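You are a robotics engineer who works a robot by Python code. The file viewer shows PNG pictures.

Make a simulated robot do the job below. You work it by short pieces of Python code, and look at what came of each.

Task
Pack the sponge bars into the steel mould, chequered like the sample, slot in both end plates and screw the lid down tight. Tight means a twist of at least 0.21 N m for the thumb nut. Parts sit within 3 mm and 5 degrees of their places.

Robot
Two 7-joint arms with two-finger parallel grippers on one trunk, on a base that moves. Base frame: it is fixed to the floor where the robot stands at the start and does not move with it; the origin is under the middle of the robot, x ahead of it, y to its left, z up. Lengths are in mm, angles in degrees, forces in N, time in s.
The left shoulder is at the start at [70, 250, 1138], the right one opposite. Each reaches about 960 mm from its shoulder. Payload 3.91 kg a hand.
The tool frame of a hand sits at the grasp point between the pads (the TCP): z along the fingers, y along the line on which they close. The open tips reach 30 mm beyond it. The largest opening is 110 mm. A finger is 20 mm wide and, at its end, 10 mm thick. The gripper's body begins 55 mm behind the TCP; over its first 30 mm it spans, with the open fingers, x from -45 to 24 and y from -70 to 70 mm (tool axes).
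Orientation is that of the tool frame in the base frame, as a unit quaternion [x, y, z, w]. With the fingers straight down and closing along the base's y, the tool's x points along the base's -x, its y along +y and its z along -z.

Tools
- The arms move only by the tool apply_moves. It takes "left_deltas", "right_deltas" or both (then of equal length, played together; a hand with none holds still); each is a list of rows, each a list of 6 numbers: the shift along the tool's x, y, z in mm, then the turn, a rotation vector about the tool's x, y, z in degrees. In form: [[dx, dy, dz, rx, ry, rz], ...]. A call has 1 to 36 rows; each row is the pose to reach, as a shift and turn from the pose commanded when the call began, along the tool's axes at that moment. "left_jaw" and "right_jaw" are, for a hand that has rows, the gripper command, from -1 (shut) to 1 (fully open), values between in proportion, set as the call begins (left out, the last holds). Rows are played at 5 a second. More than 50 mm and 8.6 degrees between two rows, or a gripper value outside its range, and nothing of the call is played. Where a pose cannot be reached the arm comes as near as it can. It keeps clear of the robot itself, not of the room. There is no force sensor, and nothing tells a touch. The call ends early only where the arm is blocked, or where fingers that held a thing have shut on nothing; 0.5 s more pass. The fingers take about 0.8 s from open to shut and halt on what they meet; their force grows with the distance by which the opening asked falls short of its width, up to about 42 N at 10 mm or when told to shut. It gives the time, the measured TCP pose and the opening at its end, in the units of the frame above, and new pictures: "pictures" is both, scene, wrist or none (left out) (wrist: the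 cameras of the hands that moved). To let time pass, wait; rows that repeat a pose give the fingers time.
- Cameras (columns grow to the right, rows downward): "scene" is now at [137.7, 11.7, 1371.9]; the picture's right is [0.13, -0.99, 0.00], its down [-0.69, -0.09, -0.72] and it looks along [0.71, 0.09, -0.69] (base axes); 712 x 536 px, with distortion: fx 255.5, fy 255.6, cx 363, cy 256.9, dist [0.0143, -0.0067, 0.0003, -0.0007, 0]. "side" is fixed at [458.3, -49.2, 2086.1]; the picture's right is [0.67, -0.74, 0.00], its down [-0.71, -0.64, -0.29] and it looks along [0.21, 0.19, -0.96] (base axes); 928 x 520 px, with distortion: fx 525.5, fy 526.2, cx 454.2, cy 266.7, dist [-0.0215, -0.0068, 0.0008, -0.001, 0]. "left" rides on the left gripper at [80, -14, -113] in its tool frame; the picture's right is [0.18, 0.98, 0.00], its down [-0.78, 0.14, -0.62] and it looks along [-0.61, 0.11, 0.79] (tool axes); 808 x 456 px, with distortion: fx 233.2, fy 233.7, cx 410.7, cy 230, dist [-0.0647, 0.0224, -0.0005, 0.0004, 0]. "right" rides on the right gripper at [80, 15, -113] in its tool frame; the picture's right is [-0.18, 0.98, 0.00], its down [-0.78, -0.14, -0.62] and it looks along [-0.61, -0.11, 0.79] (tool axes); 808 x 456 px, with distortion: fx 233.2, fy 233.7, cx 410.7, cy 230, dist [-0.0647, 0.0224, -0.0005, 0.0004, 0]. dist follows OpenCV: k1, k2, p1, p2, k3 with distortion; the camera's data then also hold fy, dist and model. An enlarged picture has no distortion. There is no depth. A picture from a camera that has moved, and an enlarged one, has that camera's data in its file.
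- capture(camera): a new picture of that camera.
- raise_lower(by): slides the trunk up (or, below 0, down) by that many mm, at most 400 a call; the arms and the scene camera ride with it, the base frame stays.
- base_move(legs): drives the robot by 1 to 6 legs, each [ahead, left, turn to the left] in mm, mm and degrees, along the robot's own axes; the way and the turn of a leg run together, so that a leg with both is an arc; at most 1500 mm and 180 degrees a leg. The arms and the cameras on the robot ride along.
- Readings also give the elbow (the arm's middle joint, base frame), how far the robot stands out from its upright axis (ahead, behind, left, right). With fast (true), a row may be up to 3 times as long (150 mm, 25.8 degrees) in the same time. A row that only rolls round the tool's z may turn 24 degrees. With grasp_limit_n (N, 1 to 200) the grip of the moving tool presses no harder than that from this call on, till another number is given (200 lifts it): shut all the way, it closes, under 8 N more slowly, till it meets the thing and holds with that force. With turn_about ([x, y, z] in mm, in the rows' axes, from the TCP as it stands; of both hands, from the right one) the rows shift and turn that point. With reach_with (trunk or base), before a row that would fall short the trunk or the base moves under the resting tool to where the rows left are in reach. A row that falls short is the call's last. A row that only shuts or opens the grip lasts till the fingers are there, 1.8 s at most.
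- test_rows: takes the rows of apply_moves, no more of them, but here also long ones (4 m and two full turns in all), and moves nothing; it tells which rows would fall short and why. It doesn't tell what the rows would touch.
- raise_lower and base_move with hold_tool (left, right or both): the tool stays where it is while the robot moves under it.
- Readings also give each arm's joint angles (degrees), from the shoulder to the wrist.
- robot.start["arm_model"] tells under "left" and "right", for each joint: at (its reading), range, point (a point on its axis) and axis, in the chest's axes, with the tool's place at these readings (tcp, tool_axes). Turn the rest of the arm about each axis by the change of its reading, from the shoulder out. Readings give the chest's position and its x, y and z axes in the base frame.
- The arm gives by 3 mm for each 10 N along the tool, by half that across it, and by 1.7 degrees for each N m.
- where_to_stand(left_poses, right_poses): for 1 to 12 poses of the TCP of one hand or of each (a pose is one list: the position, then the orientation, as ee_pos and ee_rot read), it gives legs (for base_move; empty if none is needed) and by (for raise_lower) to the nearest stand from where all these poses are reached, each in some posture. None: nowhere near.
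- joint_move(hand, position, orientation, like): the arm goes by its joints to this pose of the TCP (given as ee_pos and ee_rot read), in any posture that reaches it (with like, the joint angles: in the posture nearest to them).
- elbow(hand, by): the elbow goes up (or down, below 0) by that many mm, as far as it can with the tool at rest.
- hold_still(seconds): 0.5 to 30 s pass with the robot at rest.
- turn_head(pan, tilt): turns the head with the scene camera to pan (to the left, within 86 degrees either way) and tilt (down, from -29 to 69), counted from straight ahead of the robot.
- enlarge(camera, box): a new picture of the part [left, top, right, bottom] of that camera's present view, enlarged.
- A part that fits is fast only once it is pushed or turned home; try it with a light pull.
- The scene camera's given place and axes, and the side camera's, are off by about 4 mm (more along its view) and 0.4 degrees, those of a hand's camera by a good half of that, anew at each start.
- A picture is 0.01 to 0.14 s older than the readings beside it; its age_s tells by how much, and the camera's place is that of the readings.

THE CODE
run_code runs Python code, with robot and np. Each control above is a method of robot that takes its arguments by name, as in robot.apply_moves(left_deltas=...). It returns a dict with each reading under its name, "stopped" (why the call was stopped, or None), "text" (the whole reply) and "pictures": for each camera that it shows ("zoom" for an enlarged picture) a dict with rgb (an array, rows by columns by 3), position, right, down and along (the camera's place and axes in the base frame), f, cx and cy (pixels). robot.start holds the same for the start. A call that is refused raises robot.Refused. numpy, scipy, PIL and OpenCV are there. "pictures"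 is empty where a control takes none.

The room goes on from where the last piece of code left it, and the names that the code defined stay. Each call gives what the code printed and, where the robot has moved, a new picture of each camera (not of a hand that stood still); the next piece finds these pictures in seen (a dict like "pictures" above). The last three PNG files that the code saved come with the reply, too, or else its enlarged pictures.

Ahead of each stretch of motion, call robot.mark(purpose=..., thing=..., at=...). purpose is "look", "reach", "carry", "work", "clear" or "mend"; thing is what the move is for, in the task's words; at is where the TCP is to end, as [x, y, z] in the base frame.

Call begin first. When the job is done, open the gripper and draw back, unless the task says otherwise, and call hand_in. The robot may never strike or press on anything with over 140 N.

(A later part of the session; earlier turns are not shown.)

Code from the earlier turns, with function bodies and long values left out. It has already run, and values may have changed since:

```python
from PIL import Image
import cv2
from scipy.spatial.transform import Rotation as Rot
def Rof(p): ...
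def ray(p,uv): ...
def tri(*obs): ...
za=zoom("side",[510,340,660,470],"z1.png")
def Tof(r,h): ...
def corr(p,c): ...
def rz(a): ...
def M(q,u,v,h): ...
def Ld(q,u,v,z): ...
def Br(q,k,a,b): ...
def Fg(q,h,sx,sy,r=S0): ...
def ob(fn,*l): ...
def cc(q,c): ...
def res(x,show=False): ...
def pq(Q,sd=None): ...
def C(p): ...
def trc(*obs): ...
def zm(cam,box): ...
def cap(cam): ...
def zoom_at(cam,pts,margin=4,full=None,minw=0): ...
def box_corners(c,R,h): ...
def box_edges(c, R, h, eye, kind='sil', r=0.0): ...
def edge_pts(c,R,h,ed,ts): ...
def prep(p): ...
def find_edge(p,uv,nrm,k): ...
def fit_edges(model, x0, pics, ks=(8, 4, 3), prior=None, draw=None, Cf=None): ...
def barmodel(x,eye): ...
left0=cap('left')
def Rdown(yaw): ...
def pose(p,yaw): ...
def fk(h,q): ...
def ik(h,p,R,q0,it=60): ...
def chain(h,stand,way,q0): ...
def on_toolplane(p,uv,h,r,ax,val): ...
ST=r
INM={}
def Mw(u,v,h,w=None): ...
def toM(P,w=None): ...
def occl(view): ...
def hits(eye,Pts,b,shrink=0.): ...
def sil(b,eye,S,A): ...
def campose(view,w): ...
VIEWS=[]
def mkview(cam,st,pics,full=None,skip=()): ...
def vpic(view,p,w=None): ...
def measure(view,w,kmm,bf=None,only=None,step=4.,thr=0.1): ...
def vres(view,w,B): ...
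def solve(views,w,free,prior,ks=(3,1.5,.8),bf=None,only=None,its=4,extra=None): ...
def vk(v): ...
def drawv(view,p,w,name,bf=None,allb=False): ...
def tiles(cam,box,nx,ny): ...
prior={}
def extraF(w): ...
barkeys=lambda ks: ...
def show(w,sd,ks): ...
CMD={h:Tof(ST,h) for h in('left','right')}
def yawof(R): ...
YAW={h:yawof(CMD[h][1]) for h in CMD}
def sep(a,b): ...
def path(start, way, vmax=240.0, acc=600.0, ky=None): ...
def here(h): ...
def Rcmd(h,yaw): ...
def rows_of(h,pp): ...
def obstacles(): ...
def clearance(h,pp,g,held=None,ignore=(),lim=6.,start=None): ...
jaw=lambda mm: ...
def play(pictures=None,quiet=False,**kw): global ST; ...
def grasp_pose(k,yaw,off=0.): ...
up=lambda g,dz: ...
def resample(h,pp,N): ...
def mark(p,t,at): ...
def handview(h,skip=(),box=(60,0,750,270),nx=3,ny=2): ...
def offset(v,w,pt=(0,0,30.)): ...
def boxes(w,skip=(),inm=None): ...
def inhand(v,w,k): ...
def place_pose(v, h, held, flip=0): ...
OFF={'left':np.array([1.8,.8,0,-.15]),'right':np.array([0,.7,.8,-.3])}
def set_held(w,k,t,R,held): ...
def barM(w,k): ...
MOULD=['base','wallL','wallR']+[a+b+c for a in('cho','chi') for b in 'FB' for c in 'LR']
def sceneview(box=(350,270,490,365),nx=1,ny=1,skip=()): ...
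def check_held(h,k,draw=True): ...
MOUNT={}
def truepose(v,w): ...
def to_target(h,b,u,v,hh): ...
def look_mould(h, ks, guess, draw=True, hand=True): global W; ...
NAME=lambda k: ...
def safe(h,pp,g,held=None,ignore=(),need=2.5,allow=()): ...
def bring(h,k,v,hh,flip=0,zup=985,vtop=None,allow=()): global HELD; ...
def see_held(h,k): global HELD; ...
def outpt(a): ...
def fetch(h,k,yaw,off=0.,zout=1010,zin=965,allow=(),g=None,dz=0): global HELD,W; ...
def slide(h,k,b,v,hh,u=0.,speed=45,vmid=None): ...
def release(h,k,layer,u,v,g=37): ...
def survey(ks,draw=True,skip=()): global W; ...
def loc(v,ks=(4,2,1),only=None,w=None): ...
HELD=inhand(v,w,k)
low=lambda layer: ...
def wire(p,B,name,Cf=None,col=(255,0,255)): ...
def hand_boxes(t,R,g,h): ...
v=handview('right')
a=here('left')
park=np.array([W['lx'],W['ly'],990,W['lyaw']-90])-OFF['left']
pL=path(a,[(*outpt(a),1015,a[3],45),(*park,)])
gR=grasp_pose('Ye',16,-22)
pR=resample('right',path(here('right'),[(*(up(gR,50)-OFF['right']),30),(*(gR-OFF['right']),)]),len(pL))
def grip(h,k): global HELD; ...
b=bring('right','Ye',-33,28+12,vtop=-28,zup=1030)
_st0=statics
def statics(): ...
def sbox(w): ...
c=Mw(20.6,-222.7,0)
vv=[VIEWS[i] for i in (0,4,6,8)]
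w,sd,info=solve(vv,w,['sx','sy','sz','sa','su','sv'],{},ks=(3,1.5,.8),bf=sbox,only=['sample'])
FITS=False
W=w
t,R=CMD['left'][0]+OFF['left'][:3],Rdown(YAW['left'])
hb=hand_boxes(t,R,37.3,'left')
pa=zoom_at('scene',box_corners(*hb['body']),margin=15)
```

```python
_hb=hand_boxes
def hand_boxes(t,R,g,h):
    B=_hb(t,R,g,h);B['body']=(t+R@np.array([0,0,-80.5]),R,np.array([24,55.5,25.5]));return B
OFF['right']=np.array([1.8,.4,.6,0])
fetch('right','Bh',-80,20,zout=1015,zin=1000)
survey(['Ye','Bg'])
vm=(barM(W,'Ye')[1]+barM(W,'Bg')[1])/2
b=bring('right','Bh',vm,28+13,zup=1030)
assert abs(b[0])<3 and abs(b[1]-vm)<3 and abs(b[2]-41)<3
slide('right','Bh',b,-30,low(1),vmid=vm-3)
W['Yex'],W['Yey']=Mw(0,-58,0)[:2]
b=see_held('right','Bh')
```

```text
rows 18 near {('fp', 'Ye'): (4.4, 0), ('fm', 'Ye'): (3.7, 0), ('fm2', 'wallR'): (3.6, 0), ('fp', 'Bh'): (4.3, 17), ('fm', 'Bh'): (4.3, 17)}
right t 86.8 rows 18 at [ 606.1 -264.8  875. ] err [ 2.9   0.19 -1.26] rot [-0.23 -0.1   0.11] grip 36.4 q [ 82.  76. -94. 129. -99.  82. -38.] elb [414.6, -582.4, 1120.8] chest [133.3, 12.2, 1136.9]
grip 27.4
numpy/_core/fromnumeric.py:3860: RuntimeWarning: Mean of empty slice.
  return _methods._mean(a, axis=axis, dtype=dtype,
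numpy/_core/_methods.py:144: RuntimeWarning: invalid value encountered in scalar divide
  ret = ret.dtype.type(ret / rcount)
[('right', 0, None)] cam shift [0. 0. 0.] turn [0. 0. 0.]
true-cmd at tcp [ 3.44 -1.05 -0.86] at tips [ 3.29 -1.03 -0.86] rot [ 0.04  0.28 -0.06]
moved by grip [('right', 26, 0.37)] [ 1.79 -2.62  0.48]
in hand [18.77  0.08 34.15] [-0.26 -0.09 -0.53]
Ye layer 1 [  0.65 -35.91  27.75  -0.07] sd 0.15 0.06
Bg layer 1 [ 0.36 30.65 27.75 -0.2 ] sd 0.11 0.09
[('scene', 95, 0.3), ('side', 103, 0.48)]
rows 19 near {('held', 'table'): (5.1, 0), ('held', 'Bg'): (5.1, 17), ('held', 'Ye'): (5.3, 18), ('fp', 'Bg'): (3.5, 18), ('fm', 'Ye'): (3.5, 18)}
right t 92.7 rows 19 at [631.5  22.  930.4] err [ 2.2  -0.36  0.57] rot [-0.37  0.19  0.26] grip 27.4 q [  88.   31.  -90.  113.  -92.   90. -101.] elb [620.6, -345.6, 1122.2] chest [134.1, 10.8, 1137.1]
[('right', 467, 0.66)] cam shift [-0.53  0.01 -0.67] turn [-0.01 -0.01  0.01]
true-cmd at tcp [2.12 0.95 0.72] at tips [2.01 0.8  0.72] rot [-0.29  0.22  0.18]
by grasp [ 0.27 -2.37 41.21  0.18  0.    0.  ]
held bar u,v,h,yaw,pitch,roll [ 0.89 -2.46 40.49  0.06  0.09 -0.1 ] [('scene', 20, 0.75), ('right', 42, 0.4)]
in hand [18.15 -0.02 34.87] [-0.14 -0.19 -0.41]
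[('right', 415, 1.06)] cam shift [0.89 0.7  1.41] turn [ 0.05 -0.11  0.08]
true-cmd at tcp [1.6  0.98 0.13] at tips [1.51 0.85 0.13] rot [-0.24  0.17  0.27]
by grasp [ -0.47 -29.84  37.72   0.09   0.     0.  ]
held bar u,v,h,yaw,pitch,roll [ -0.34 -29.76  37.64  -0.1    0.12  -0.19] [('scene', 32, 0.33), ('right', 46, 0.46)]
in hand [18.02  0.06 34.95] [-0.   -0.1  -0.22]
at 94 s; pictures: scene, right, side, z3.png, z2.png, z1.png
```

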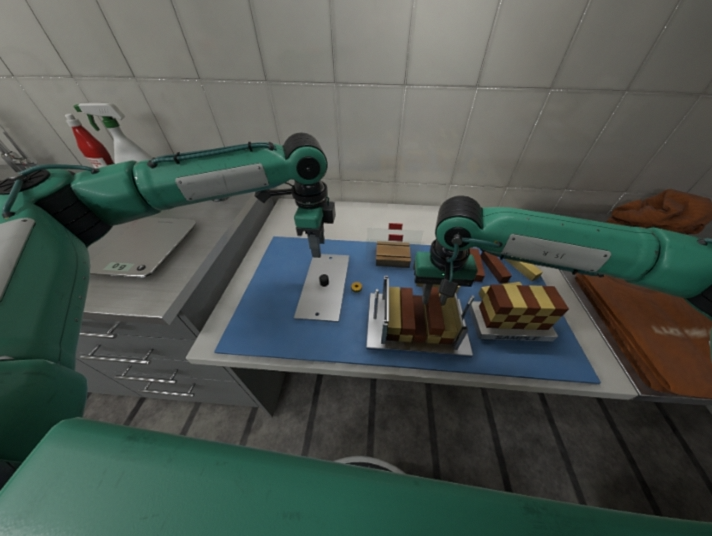

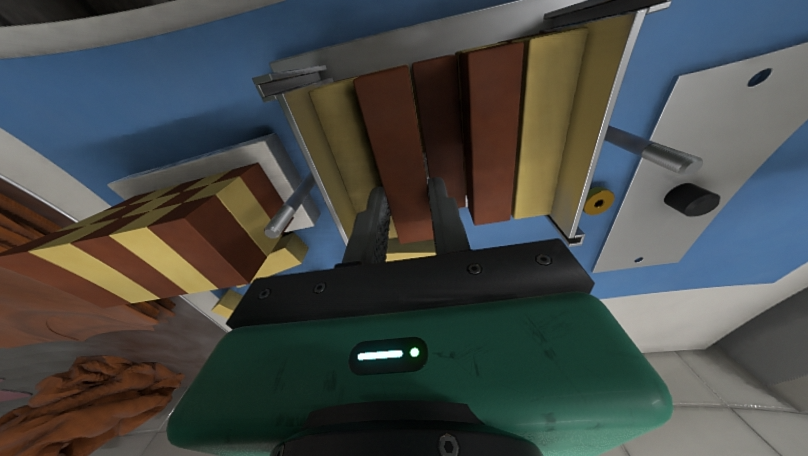

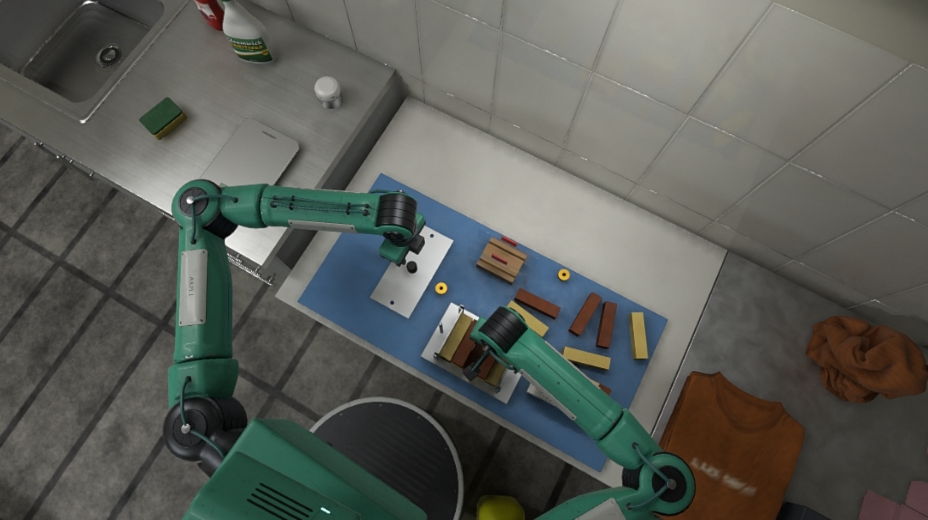

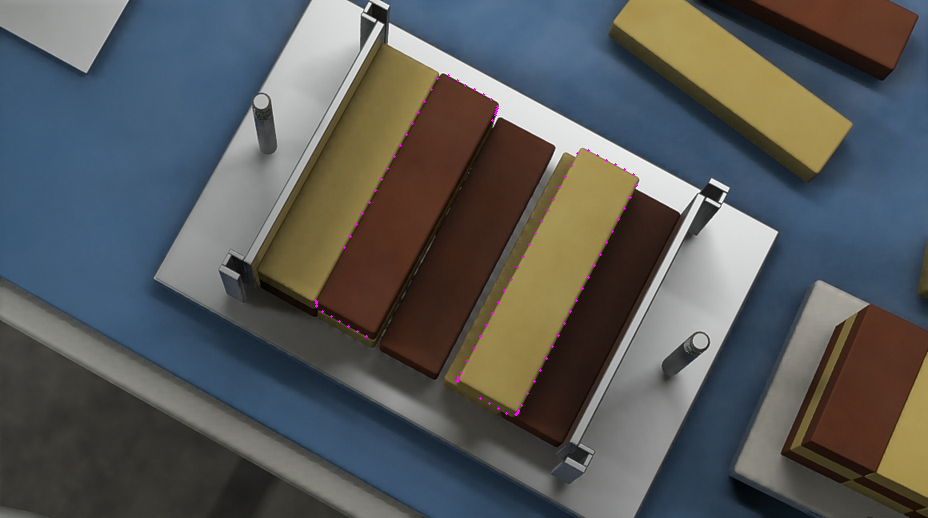

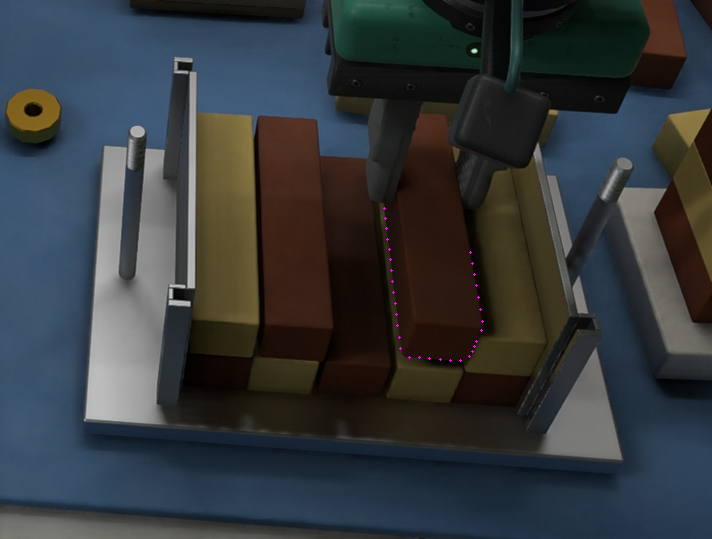

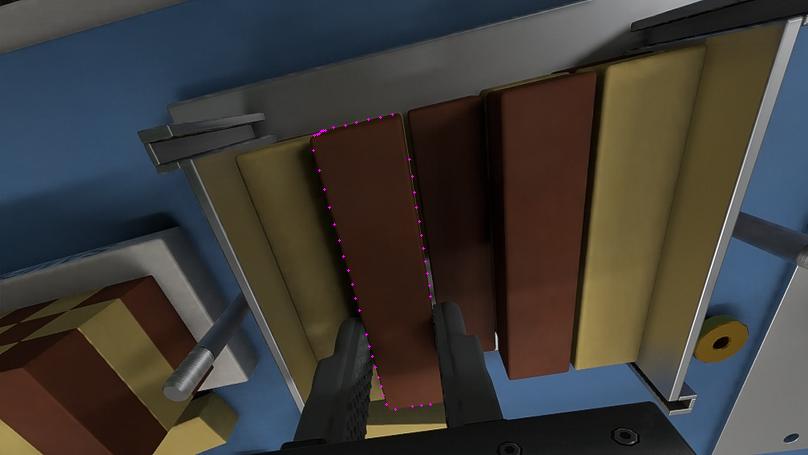

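```python
low=lambda layer:28*layer+44-HELD[0][2]+2.0
release('right','Bh',1,-.3,-29.8)
W['Bgx'],W['Bgy']=Mw(.3,29,0)[:2]
OFF['right']=np.array([1.9,.7,.4,.1])
fetch('right','Ya',-86,20,zout=1000,zin=985)
survey(['Yd','Bg','Bh','Ye'])
```

```text
rows 18 near {('fp', 'Bh'): (4.9, 0), ('fm', 'Bh'): (4.9, 0), ('fm', 'Ye'): (4.9, 0), ('fp', 'Ba'): (6.4, 16), ('fp', 'Ya'): (4.8, 16), ('fm', 'Ya'): (4.8, 16)}
right t 98.5 rows 18 at [749.3 -35.6 876.9] err [ 2.42 -1.58  0.44] rot [-0.25  0.07 -0.16] grip 37.5 q [ 85.  35. -93.  97. -95.  85. -22.] elb [609.1, -375.4, 1104.4] chest [134.8, 11.8, 1134.3]
grip 27.5
[('right', 243, 1.15)] cam shift [-0.3   2.94 -0.2 ] turn [-0.1  -0.01  0.11]
true-cmd at tcp [1.81 1.3  0.95] at tips [1.73 1.17 0.95] rot [-0.23  0.16  0.06]
moved by grip [('right', 43, 0.29)] [-0.15 -0.31  0.23]
in hand [19.24 -0.03 36.06] [-0.18  0.22 -0.28]
Yd layer 1 [-0.32 58.28 27.75 -0.04] sd 0.12 0.08
Bg layer 1 [ 0.24 28.37 27.75  0.01] sd 0.12 0.08
Bh layer 1 [ -0.05 -29.74  27.75   0.46] sd 0.13 0.23
Ye layer 1 [  0.33 -57.12  27.75   0.04] sd 0.12 0.09
[('scene', 149, 0.51), ('side', 160, 0.45)]
at 100 s; pictures: scene, right, side, z3.png
```

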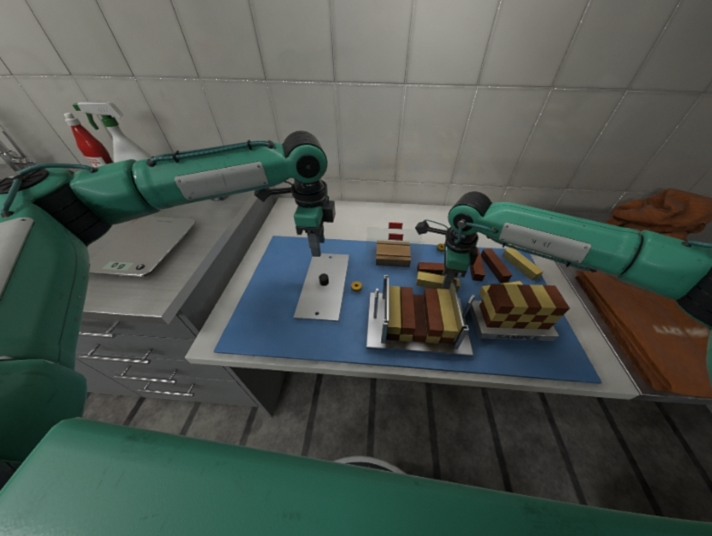

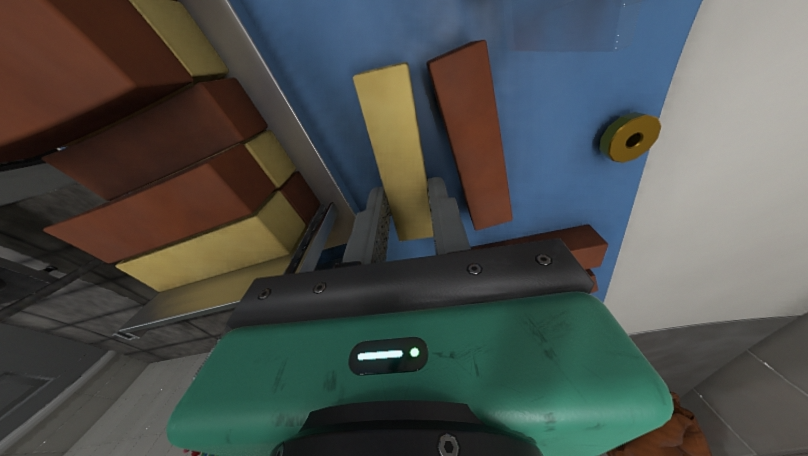

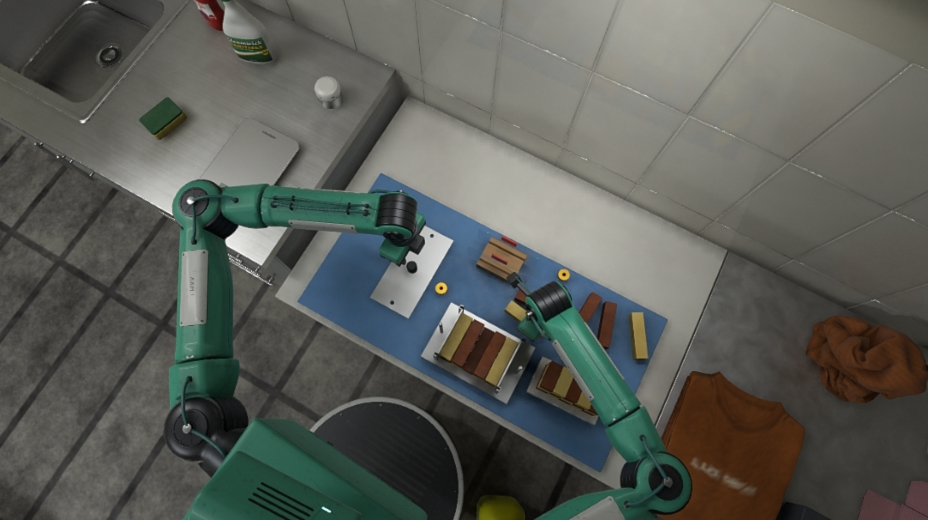

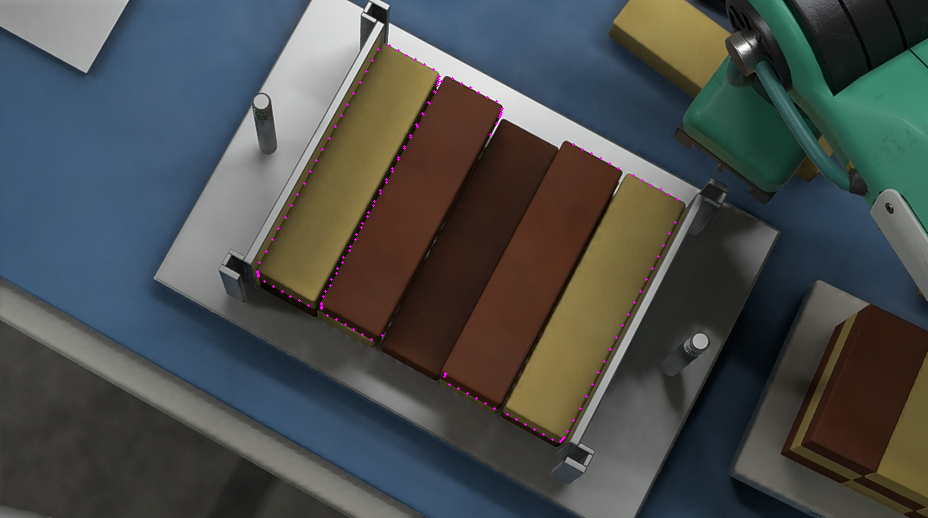

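```python
def gam(p,name,g=.6):
    Image.fromarray((255*(p['rgb']/255.)**g).astype(np.uint8)).save(name)
def ortho(p,h,u=(-70,70),v=(-85,85),s=5.,q=None,g=.6,grid=True):
    # the picture laid on the plane h above the mould floor; v to the left, u up
    q=q or C(p);uu=np.arange(u[1],u[0],-1/s);vv=np.arange(v[1],v[0],-1/s);U,Vv=np.meshgrid(uu,vv,indexing='ij')
    X=np.array([W['mx'],W['my'],W['zf']])+np.stack([U,Vv,U*0+h],-1).reshape(-1,3)@rz(W['myaw']).T
    c=(X-q['position'])@Rof(q).T;uv=(c[:,:2]/c[:,2:]*q['f']+[q['cx'],q['cy']]).reshape(len(uu),len(vv),2).astype(np.float32)
    im=cv2.remap(p['rgb'],uv[...,0],uv[...,1],cv2.INTER_CUBIC);im=(255*(im/255.)**g).astype(np.uint8).copy()
    if grid:
        for x in range(int(np.ceil(v[0]/5))*5,int(v[1])+1,5):
            c=int((v[1]-x)*s);cv2.line(im,(c,0),(c,12 if x%10 else 20),(255,0,0),1)
            if x%20==0: cv2.putText(im,str(x),(c-12,34),0,.45,(255,0,0),1)
        for x in range(int(np.ceil(u[0]/5))*5,int(u[1])+1,5):
            c=int((u[1]-x)*s);cv2.line(im,(0,c),(12 if x%10 else 20,c),(255,0,0),1)
            if x%20==0: cv2.putText(im,str(x),(22,c+4),0,.45,(255,0,0),1)
    return im
pa=zoom_at('side',[Mw(u,v,56) for u in(-65,65) for v in(-80,80)],margin=1);pb=zoom_at('scene',[Mw(u,v,h) for u in(-65,65) for v in(-80,80) for h in(0,56)],margin=1)
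Image.fromarray(ortho(pa,56)).save('z1.png');Image.fromarray(ortho(pb,56)).save('z2.png');gam(pb,'z3.png')
```

```text
at 100 s; pictures: z1.png, z2.png, z3.png
```

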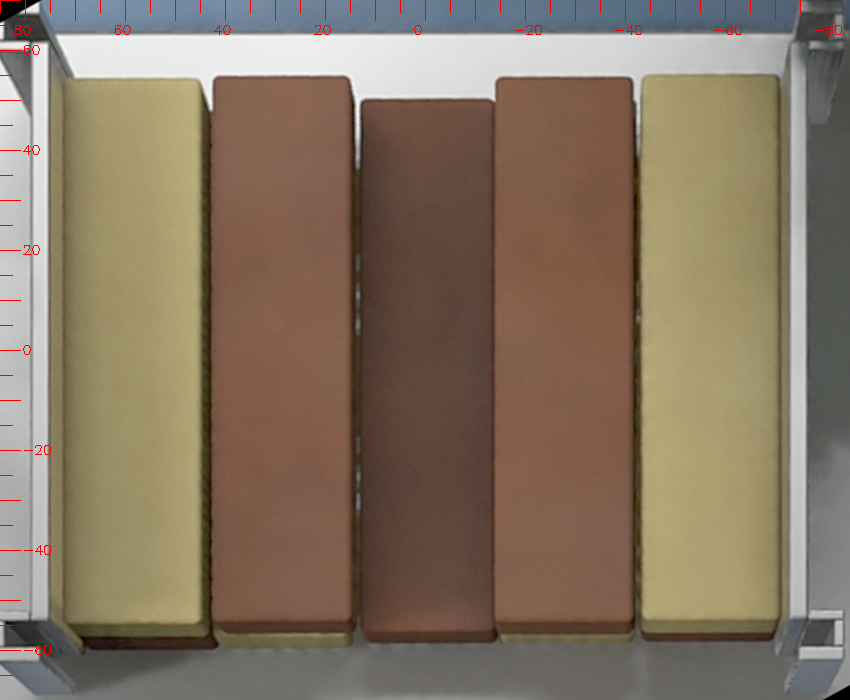

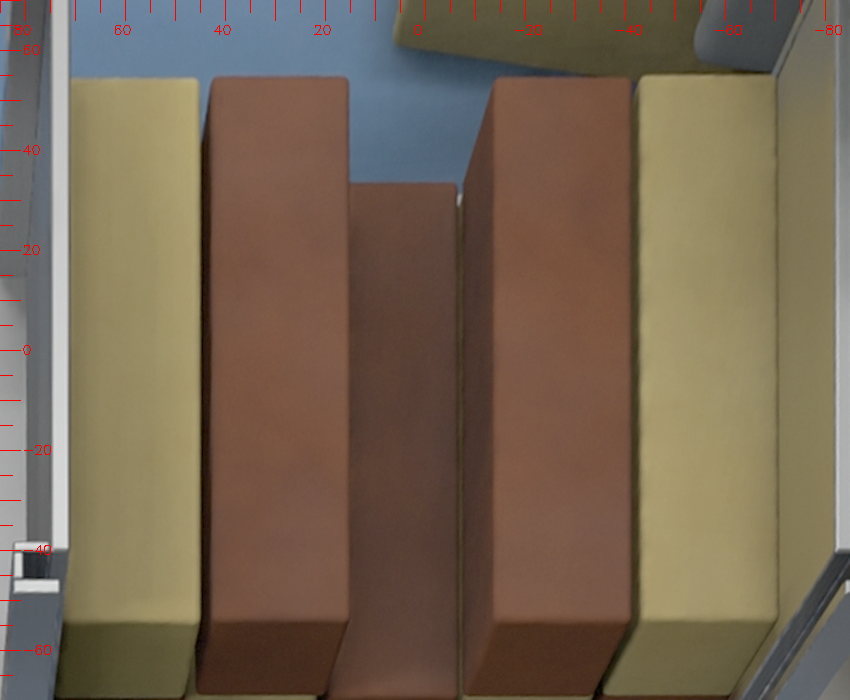

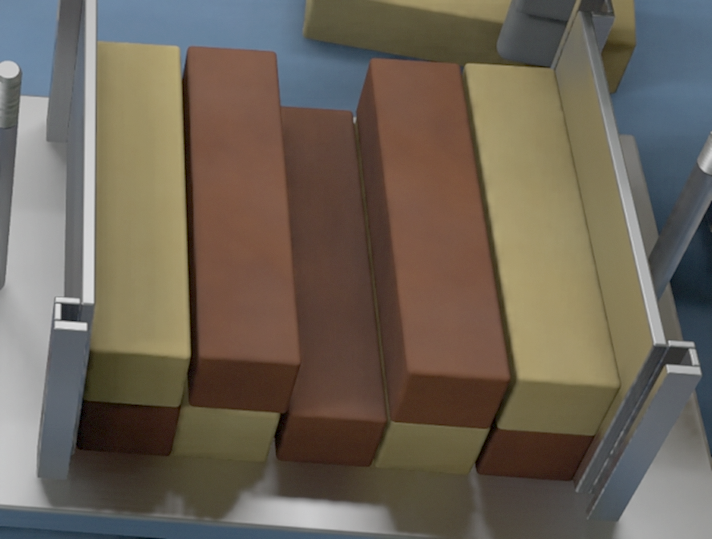

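```python
def front(p,q,u=-55,v=(-80,80),h=(-4,60),s=6.,g=.55):
    hh=np.arange(h[1],h[0],-1/s);vv=np.arange(v[1],v[0],-1/s);Hh,Vv=np.meshgrid(hh,vv,indexing='ij')
    X=np.array([W['mx'],W['my'],W['zf']])+np.stack([Hh*0+u,Vv,Hh],-1).reshape(-1,3)@rz(W['myaw']).T
    c=(X-q['position'])@Rof(q).T;uv=(c[:,:2]/c[:,2:]*q['f']+[q['cx'],q['cy']]).reshape(len(hh),len(vv),2).astype(np.float32)
    im=cv2.remap(p['rgb'],uv[...,0],uv[...,1],cv2.INTER_CUBIC);im=(255*(im/255.)**g).astype(np.uint8).copy()
    for x in (-72.5,-43.5,-14.5,14.5,43.5,72.5):
        c=int((v[1]-x)*s);cv2.line(im,(c,im.shape[0]-30),(c,im.shape[0]),(255,0,0),1)
    return im
sv_=[v for v in VIEWS if v['cam']=='scene' and len(v['pics'])==1]
ims=[]
for v in sv_[-9:]:
    w,sd,info=solve([v],W,vk(v),prior,ks=(2,1),only=MOULD)
    im=front(v['pics'][0],vpic(v,v['pics'][0],w),h=(-4,42));cv2.putText(im,str(v['st']['time']),(5,20),0,.7,(255,0,0),2);ims.append(im)
for i in range(3): Image.fromarray(np.vstack(ims[3*i:3*i+3])).save(f'z{i+1}.png')
```

```text
at 100 s; pictures: z1.png, z2.png, z3.png
```

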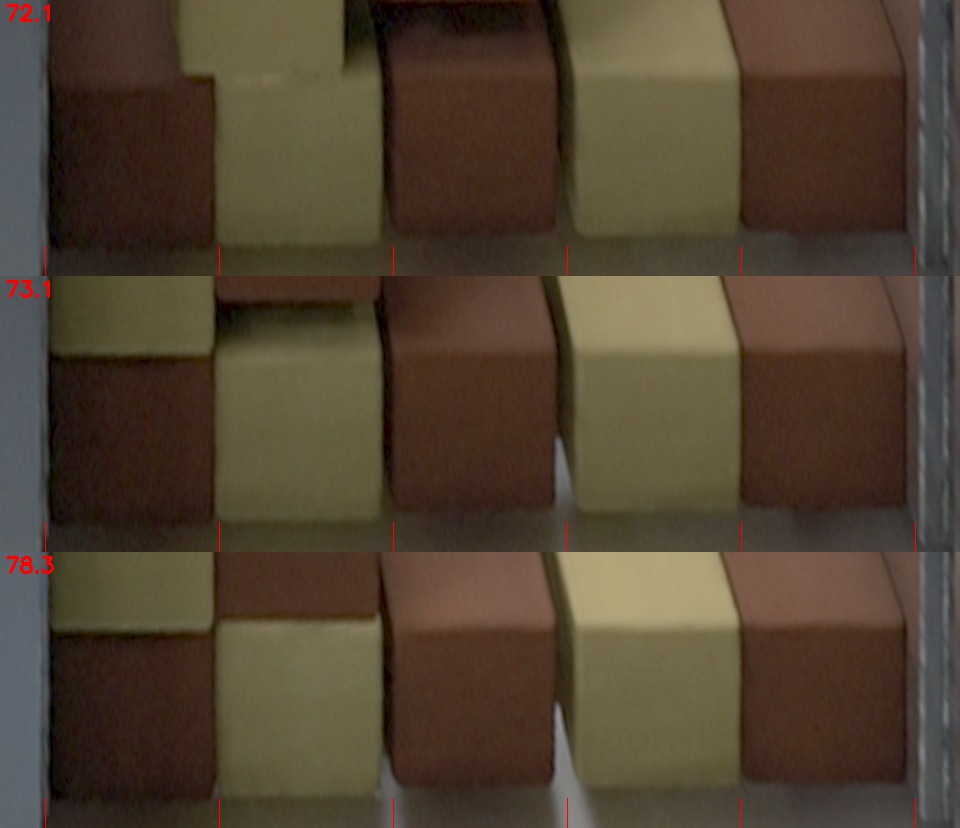

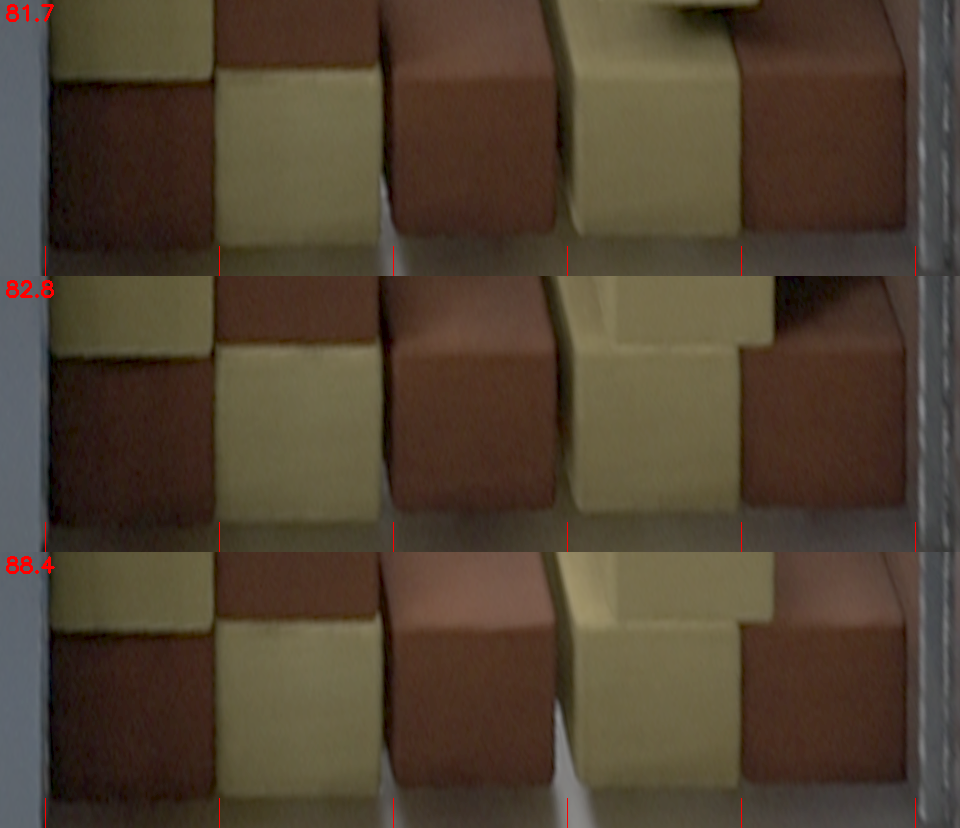

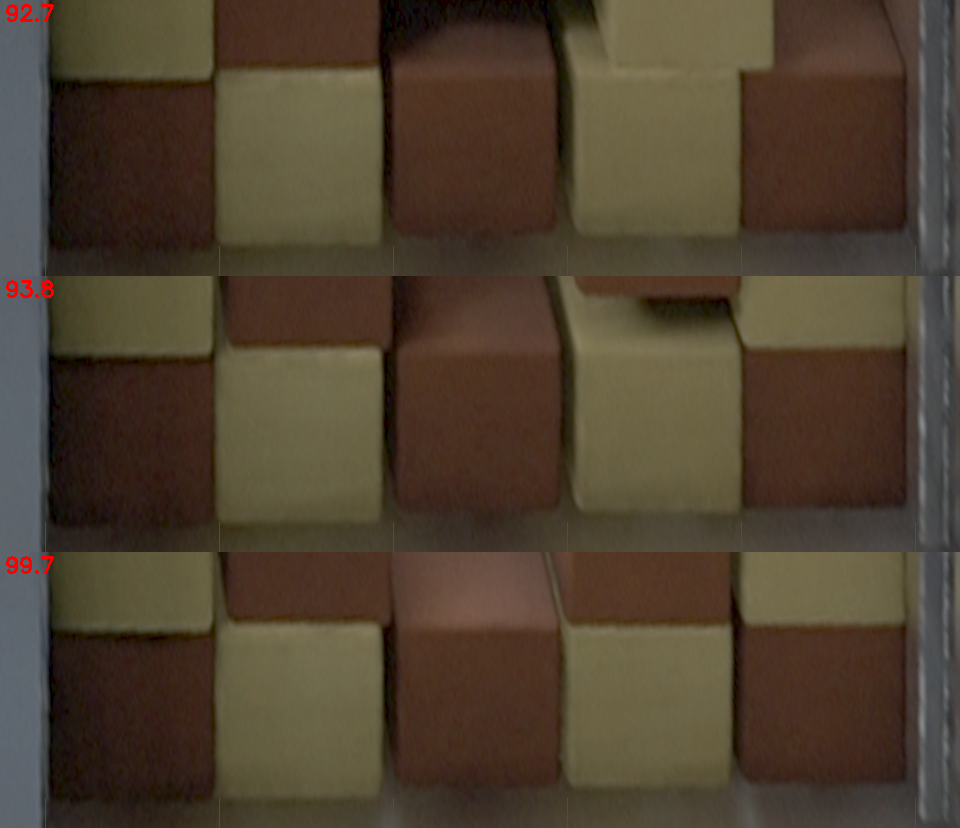

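```python
for k,(u,v) in {'Bg':(.2,28.5),'Bh':(0,-27.8),'Ye':(.3,-57.1),'Y1':(.6,-28.5),'Be':(.6,-.1)}.items():
    W[k+'x'],W[k+'y']=Mw(u,v,0)[:2];W[k+'a']=W['myaw']
def set_held(w,k,t,R,held):
    w=dict(w);c=t+R@held[0];Rb=R@held[1];w[k+'x'],w[k+'y']=c[:2];w[k+'a']=float(np.degrees(np.arctan2(Rb[1,0],Rb[0,0])))
    w[k+'z']=c[2]-((w['zf']+2*w['bw']*INM[k] if k in INM else w['zm'])+w['bw'])
    e=np.degrees(Rot.from_matrix(rz(w[k+'a']).T@Rb).as_rotvec());w[k+'r']=e[0]+1e-6;w[k+'p']=e[1]+1e-6;return w
def offset(v,w,pt=(0,0,30.)):
    h=v['cam'];t,R=truepose(v,w);tc,Rc=CMD[h];pt=np.array(pt,float)
    e=np.degrees(Rot.from_matrix(R@Rc.T).as_rotvec());d=t+R@pt-tc-Rc@pt
    print('true-cmd at tips',d,'rot',e);return np.r_[d,e[2]]
def see_held(h,k):
    global HELD,LASTW
    vh=handview(h,box=(120,0,700,270),nx=2,ny=2);w=set_held(W,k,CMD[h][0]+OFF[h][:3],rz(OFF[h][3])@CMD[h][1],HELD);ref=[x for x in boxes(W) if x!=k]
    w=loc(vh,ks=(3,1.5,.8),only=ref,w=w);o=offset(vh,w)
    w=set_held(w,k,*truepose(vh,w),HELD);print('by grasp',barM(w,k))
    vs=sceneview();w,sd,info=solve([vs],w,vk(vs),prior,ks=(2,1),only=ref)
    pr={k+'z':(w[k+'z'],.7),k+'p':(w[k+'p'],.7),k+'r':(w[k+'r'],.5),k+'x':(w[k+'x'],1),k+'y':(w[k+'y'],1)}
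    w,sd,info=solve([vs,vh],w,[k+s for s in 'xyazpr'],pr,ks=(2,1,.7),only=[k]);b=barM(w,k);print('held bar u,v,h,yaw,pitch,roll',b,info)
    drawv(vs,vs['pics'][0],w,'z2.png');drawv(vh,zm(h,[200,0,620,270]),w,'z1.png')
    HELD=inhand(vh,w,k);LASTW=w;return b
def rowsR(h,poses):
    t,R=CMD[h];return [[float(v) for v in np.r_[R.T@(p-t),np.degrees(Rot.from_matrix(R.T@Rp).as_rotvec())]] for p,Rp in poses]
def playR(h,poses,**kw):
    global ST
    r=robot.apply_moves(**{h+'_deltas':rowsR(h,poses)},**kw);ST=r;CMD[h]=poses[-1];y=yawof(poses[-1][1]);YAW[h]=y+360*round((YAW[h]-y)/360)
    t,R=Tof(r,h);print(h,'t',r['time'],'rows',len(poses),'err',t-poses[-1][0],np.degrees(Rot.from_matrix(R@poses[-1][1].T).as_rotvec()),'grip',r[h+'_grip_width'],'q',np.round(r[h+'_joint angles']))
    if r['stopped']: print('STOPPED',r['stopped'],r['text']);raise RuntimeError('stopped')
    return r
UAX=rz(W['myaw'])[:,0];VAX=rz(W['myaw'])[:,1]
def rollu(a): return Rot.from_rotvec(UAX*np.radians(a)).as_matrix()
h='right';k='Ya'
EDGE=HELD[0]+HELD[1]@np.array([0,-13.85,-13.9])   # lower right edge in the tool frame
hov=place_pose(-11+13.85,56+6,HELD);tg=hov-OFF[h];top=place_pose(3,135,HELD)-OFF[h];a=here(h)
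pp=path(a,[(*a[:2],1015,a[3],65),(*top,30),(*tg,0,120)],ky=48/7.9);safe(h,pp,28,HELD,[k])
N=len(pp);rl=12*np.clip((np.arange(N)-(N-9))/7,0,1)
def about(x,ang):
    R0=Rdown(x[3]);e=x[:3]+R0@EDGE;R1=rollu(ang)@R0;return e-R1@EDGE,R1
poses=[about(x,g) for x,g in zip(pp,rl)]
print(toM(box_corners(poses[-1][0]+OFF[h][:3]+poses[-1][1]@HELD[0],poses[-1][1]@HELD[1],np.array([55,13.85,13.9])))[:4])
print(robot.test_rows(right_deltas=rowsR(h,poses))['text'])
mark("carry",NAME(k),place_pose(0,38,HELD))
playR(h,poses)
b=see_held(h,k)
def edgeM(w,k,sv):
    c,R,hh,_=boxes(w)[k];return toM(np.array([c+R@np.array([s*55,sv*13.85,-13.9]) for s in(-1,0,1)]))
print(edgeM(LASTW,k,-1),edgeM(LASTW,k,1))
```

```text
rows 20 near {('held', 'table'): (3.0, 0), ('held', 'Bg'): (6.2, 19), ('held', 'Bh'): (6.1, 19)}
[[-55.08 -10.87  62.28]
 [-54.97 -16.74  89.45]
 [-55.03  16.2   68.12]
 [-54.92  10.34  95.3 ]]
every row is in reach
right t 104.1 rows 20 err [ 2.49  0.54 -0.09] [-0.12  0.28  0.1 ] grip 27.3 q [  84.   37.  -82.  115.  -90.   84. -105.]
[('right', 427, 0.9)] cam shift [0.09 0.37 0.87] turn [ 0.03 -0.08  0.1 ]
true-cmd at tips [ 2.7   1.   -0.85] rot [-0.11  0.44  0.2 ]
by grasp [ 0.8  -0.27 63.47  0.15  0.68 12.17]
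held bar u,v,h,yaw,pitch,roll [ 0.71 -0.18 63.16  0.15  0.32 12.46] [('scene', 41, 0.43), ('right', 39, 0.22)]
in hand [19.33  0.   36.37] [-0.47 -0.14 -0.39]
[[-54.34 -10.88  60.9 ]
 [  0.66 -10.71  60.6 ]
 [ 55.65 -10.53  60.3 ]] [[-54.4   16.17  66.88]
 [  0.6   16.34  66.57]
 [ 55.6   16.52  66.27]]
at 104 s; pictures: scene, right, side, z2.png, z1.png
```

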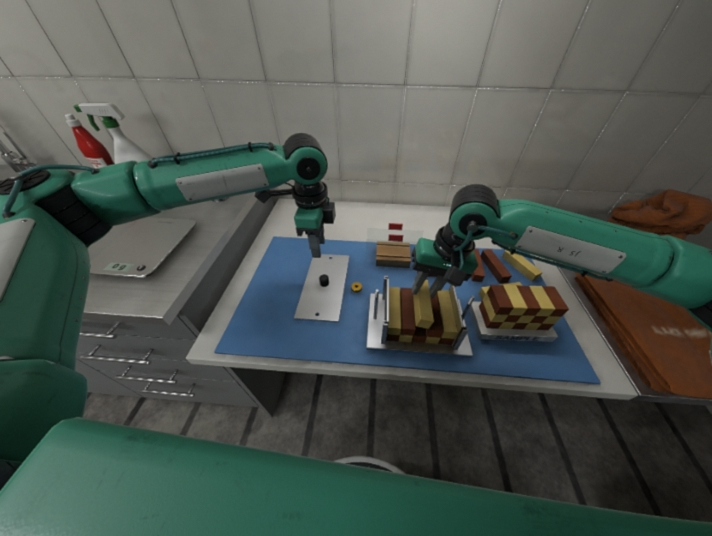

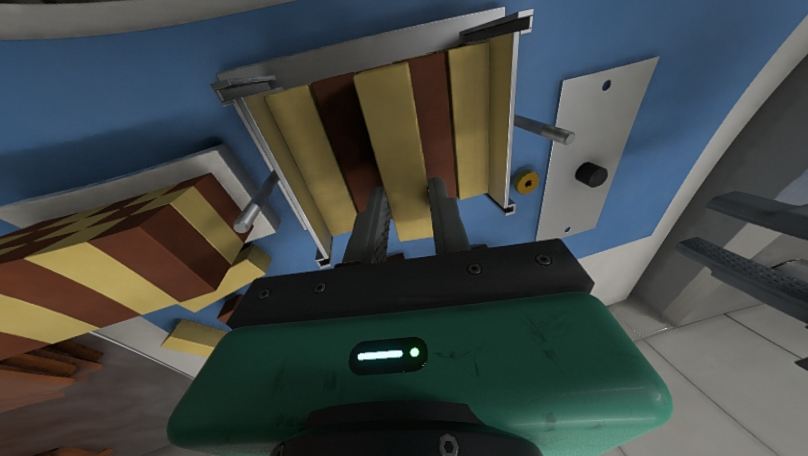

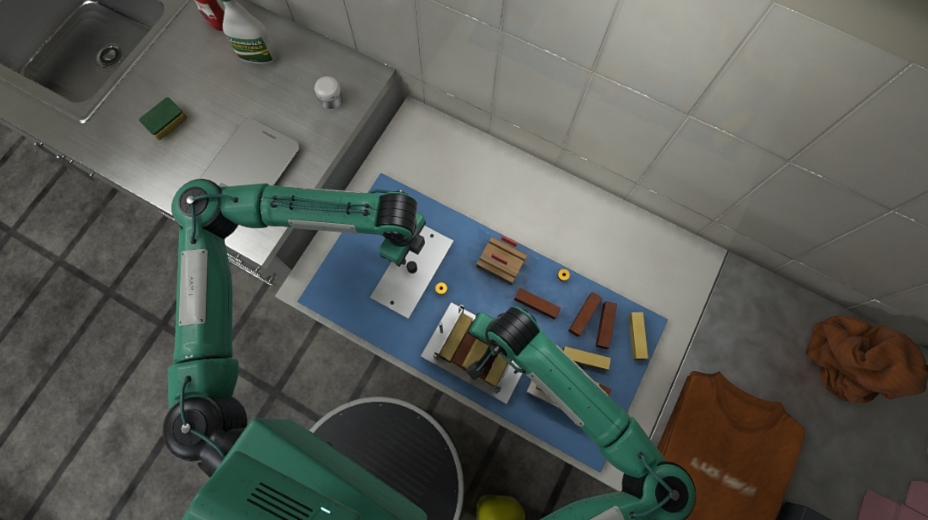

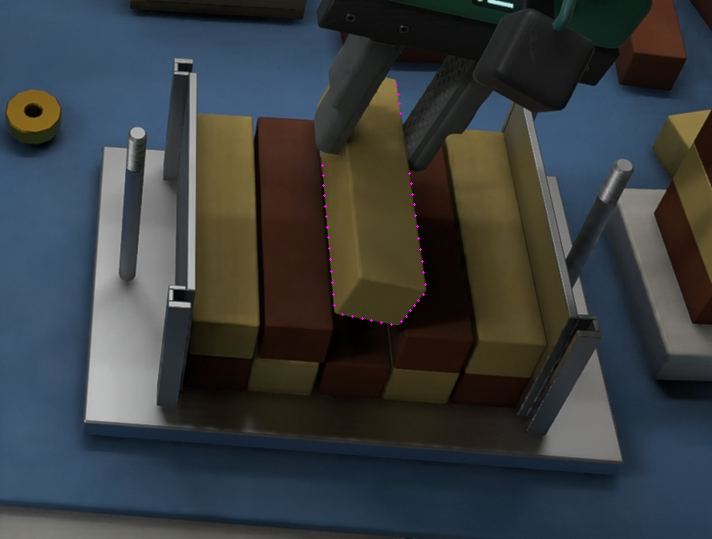

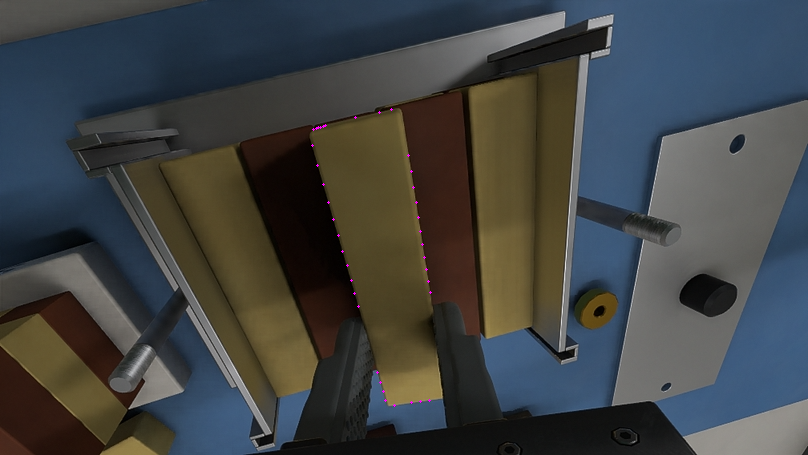

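```python
EDGE=HELD[0]+HELD[1]@np.array([0,-13.85,-13.9])
def edge_move(h,e0,lst):
    # lst: (u,v,h of the edge, change of roll), from the measured edge e0
    t,R=CMD[h];e=t+R@EDGE;out=[]
    for u,v,hh,dr in lst:
        R1=rollu(dr)@R;out.append((e+rz(W['myaw'])@(np.array([u,v,hh])-e0)-R1@EDGE,R1))
    return out
e0=edgeM(LASTW,'Ya',-1)[1]
playR('right',edge_move('right',e0,[(.2,-11.6,56.5,0),(0,-12,53,0),(0,-13.8,52.3,0),(0,-15.4,52.2,0)]))
for k_,(u,v) in {'Bh':(0,-29.9),'Ye':(.3,-57.6)}.items(): W[k_+'x'],W[k_+'y']=Mw(u,v,0)[:2]
b=see_held('right','Ya');print(edgeM(LASTW,'Ya',-1),edgeM(LASTW,'Ya',1))
pb=zoom_at('scene',[Mw(-55,v,h_) for v in(-80,80) for h_ in(0,85)],margin=1)
v=[x for x in VIEWS if x['cam']=='scene'][-1]
Image.fromarray(front(pb,vpic(v,pb,LASTW),h=(-4,90))).save('z3.png')
```

```text
right t 105.1 rows 4 err [ 2.75  0.55 -0.79] [-0.01  0.29  0.1 ] grip 27.3 q [  84.   38.  -83.  116.  -90.   83. -106.]
[('right', 425, 0.9)] cam shift [-0.88 -0.75  1.29] turn [-0.04 -0.02  0.04]
true-cmd at tips [ 1.88  0.66 -0.27] rot [-0.09  0.4   0.19]
by grasp [-0.82 -5.02 55.33  0.17  0.28 12.47]
held bar u,v,h,yaw,pitch,roll [-0.83 -4.97 55.29  0.15  0.17 12.74] [('scene', 43, 0.47), ('right', 42, 0.22)]
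in hand [19.34  0.04 36.42] [-0.73 -0.24 -0.4 ]
[[-55.85 -15.58  52.85]
 [ -0.85 -15.42  52.68]
 [ 54.15 -15.26  52.52]] [[-55.91  11.44  58.95]
 [ -0.91  11.6   58.79]
 [ 54.09  11.76  58.63]]
at 105 s; pictures: scene, right, side, z2.png, z1.png, z3.png
```

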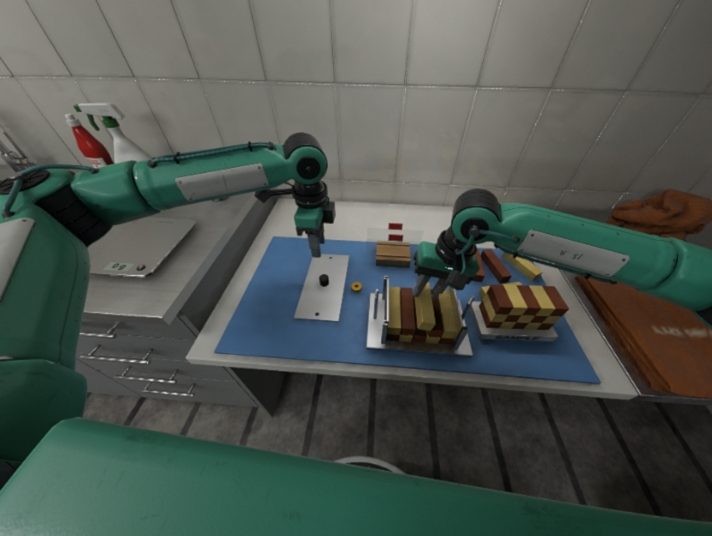

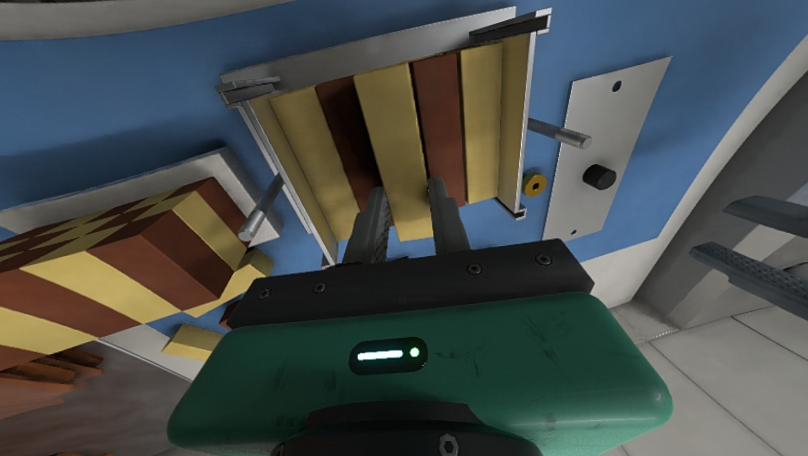

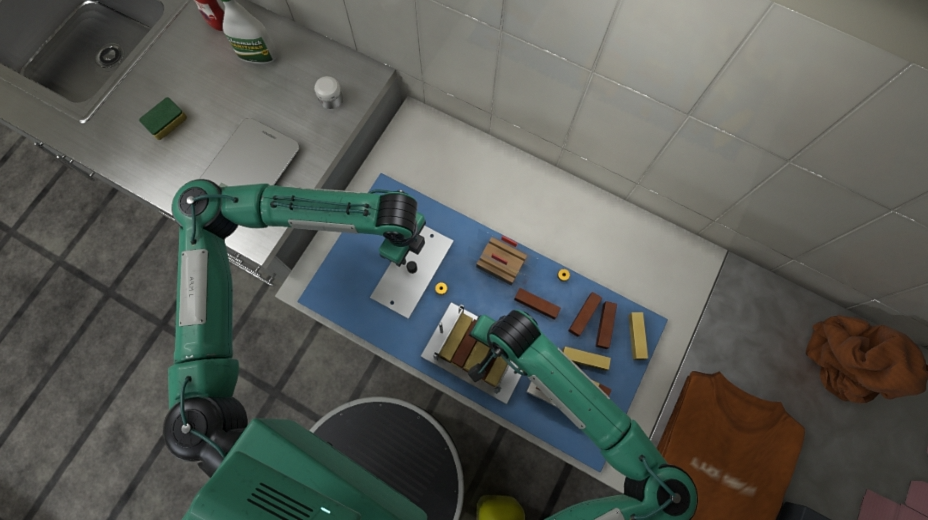

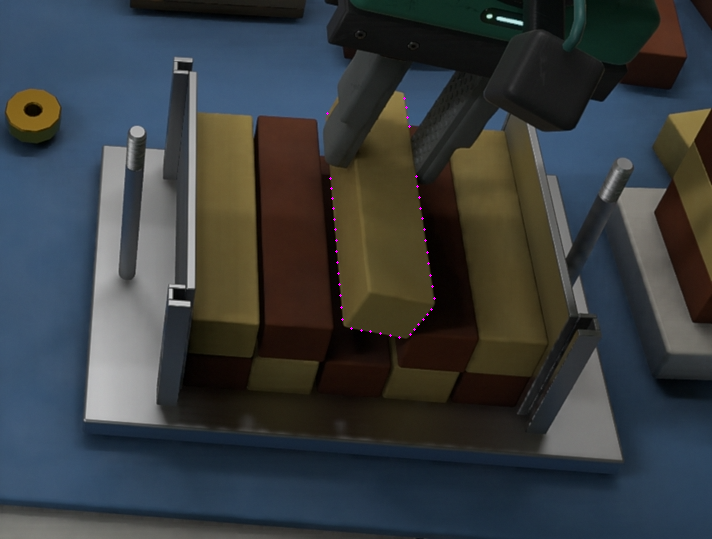

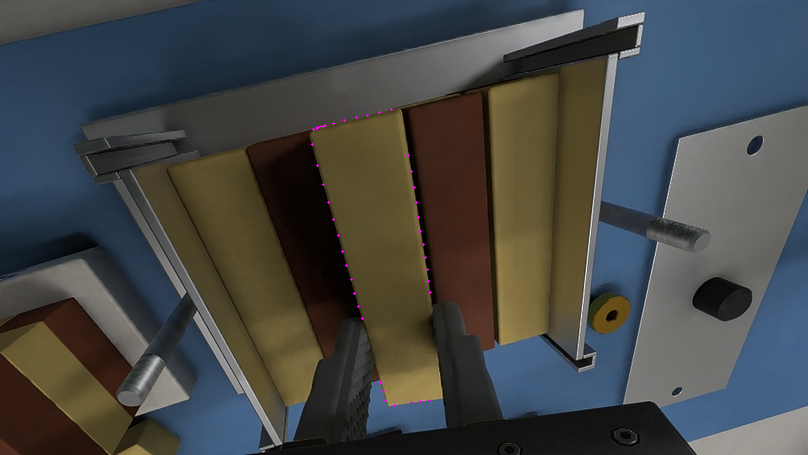

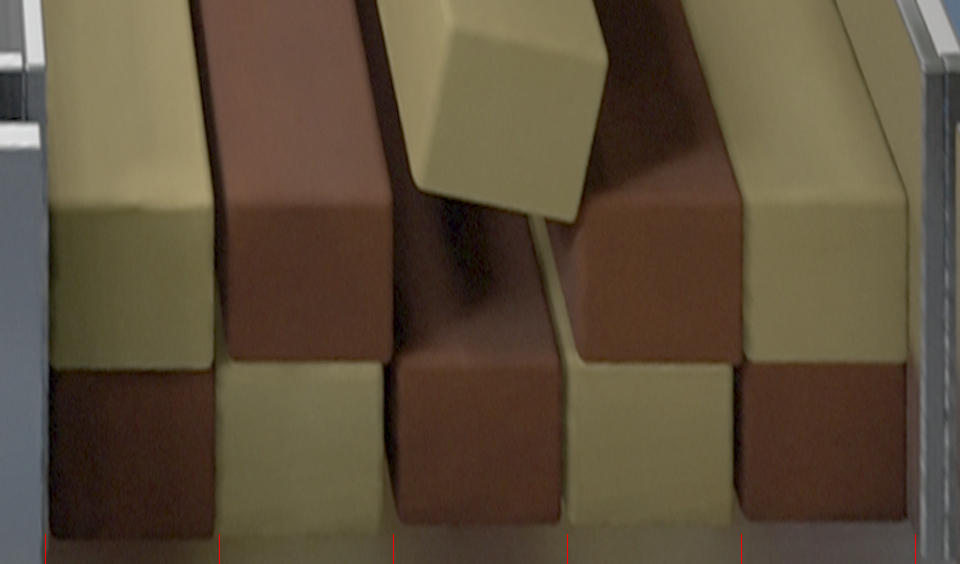

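```python
e0=edgeM(LASTW,'Ya',-1)[1];lo=low(1)
ps=edge_move('right',e0,[(-.5,-15,52.6,-2.5),(-.2,-14.9,52.4,-6),(0,-14.8,52,-9.5),(0,-14.7,50.5,-12),(0,-14.7,46,-12),(0,-14.6,41,-12),(0,-14.5,lo,-12)])
ps[-1]=(ps[-1][0],Rdown(yawof(ps[-1][1])))
playR('right',ps)
b=see_held('right','Ya')
assert abs(b[0])<1.3 and abs(b[1]+.7)<1.6 and abs(b[2]-lo)<1.6 and abs(b[5])<2
release('right','Ya',1,b[0],b[1])
def frontview(name='z3.png',top=95):
    pb=zoom_at('scene',[Mw(-55,v,h_) for v in(-85,85) for h_ in(0,top)],margin=1);Image.fromarray(front(pb,C(pb),h=(-4,top))).save(name)
frontview()
```

```text
right t 106.9 rows 7 err [ 3.5   0.78 -0.86] [-0.11 -0.01 -0.12] grip 27.3 q [  86.   31.  -88.  113.  -93.   91. -101.]
[('right', 392, 0.96)] cam shift [-0.21 -0.27  1.15] turn [ 0.12 -0.1   0.04]
true-cmd at tips [ 2.8   1.12 -1.77] rot [-0.05  0.07 -0.  ]
by grasp [ 1.06 -0.55 36.02  0.02 -0.16  0.7 ]
held bar u,v,h,yaw,pitch,roll [ 1.13 -0.58 36.39  0.06  0.31  0.59] [('scene', 20, 0.69), ('right', 43, 0.19)]
in hand [19.27  0.01 36.05] [-0.62  0.23 -0.44]
at 108 s; pictures: scene, right, side, z2.png, z1.png, z3.png
```

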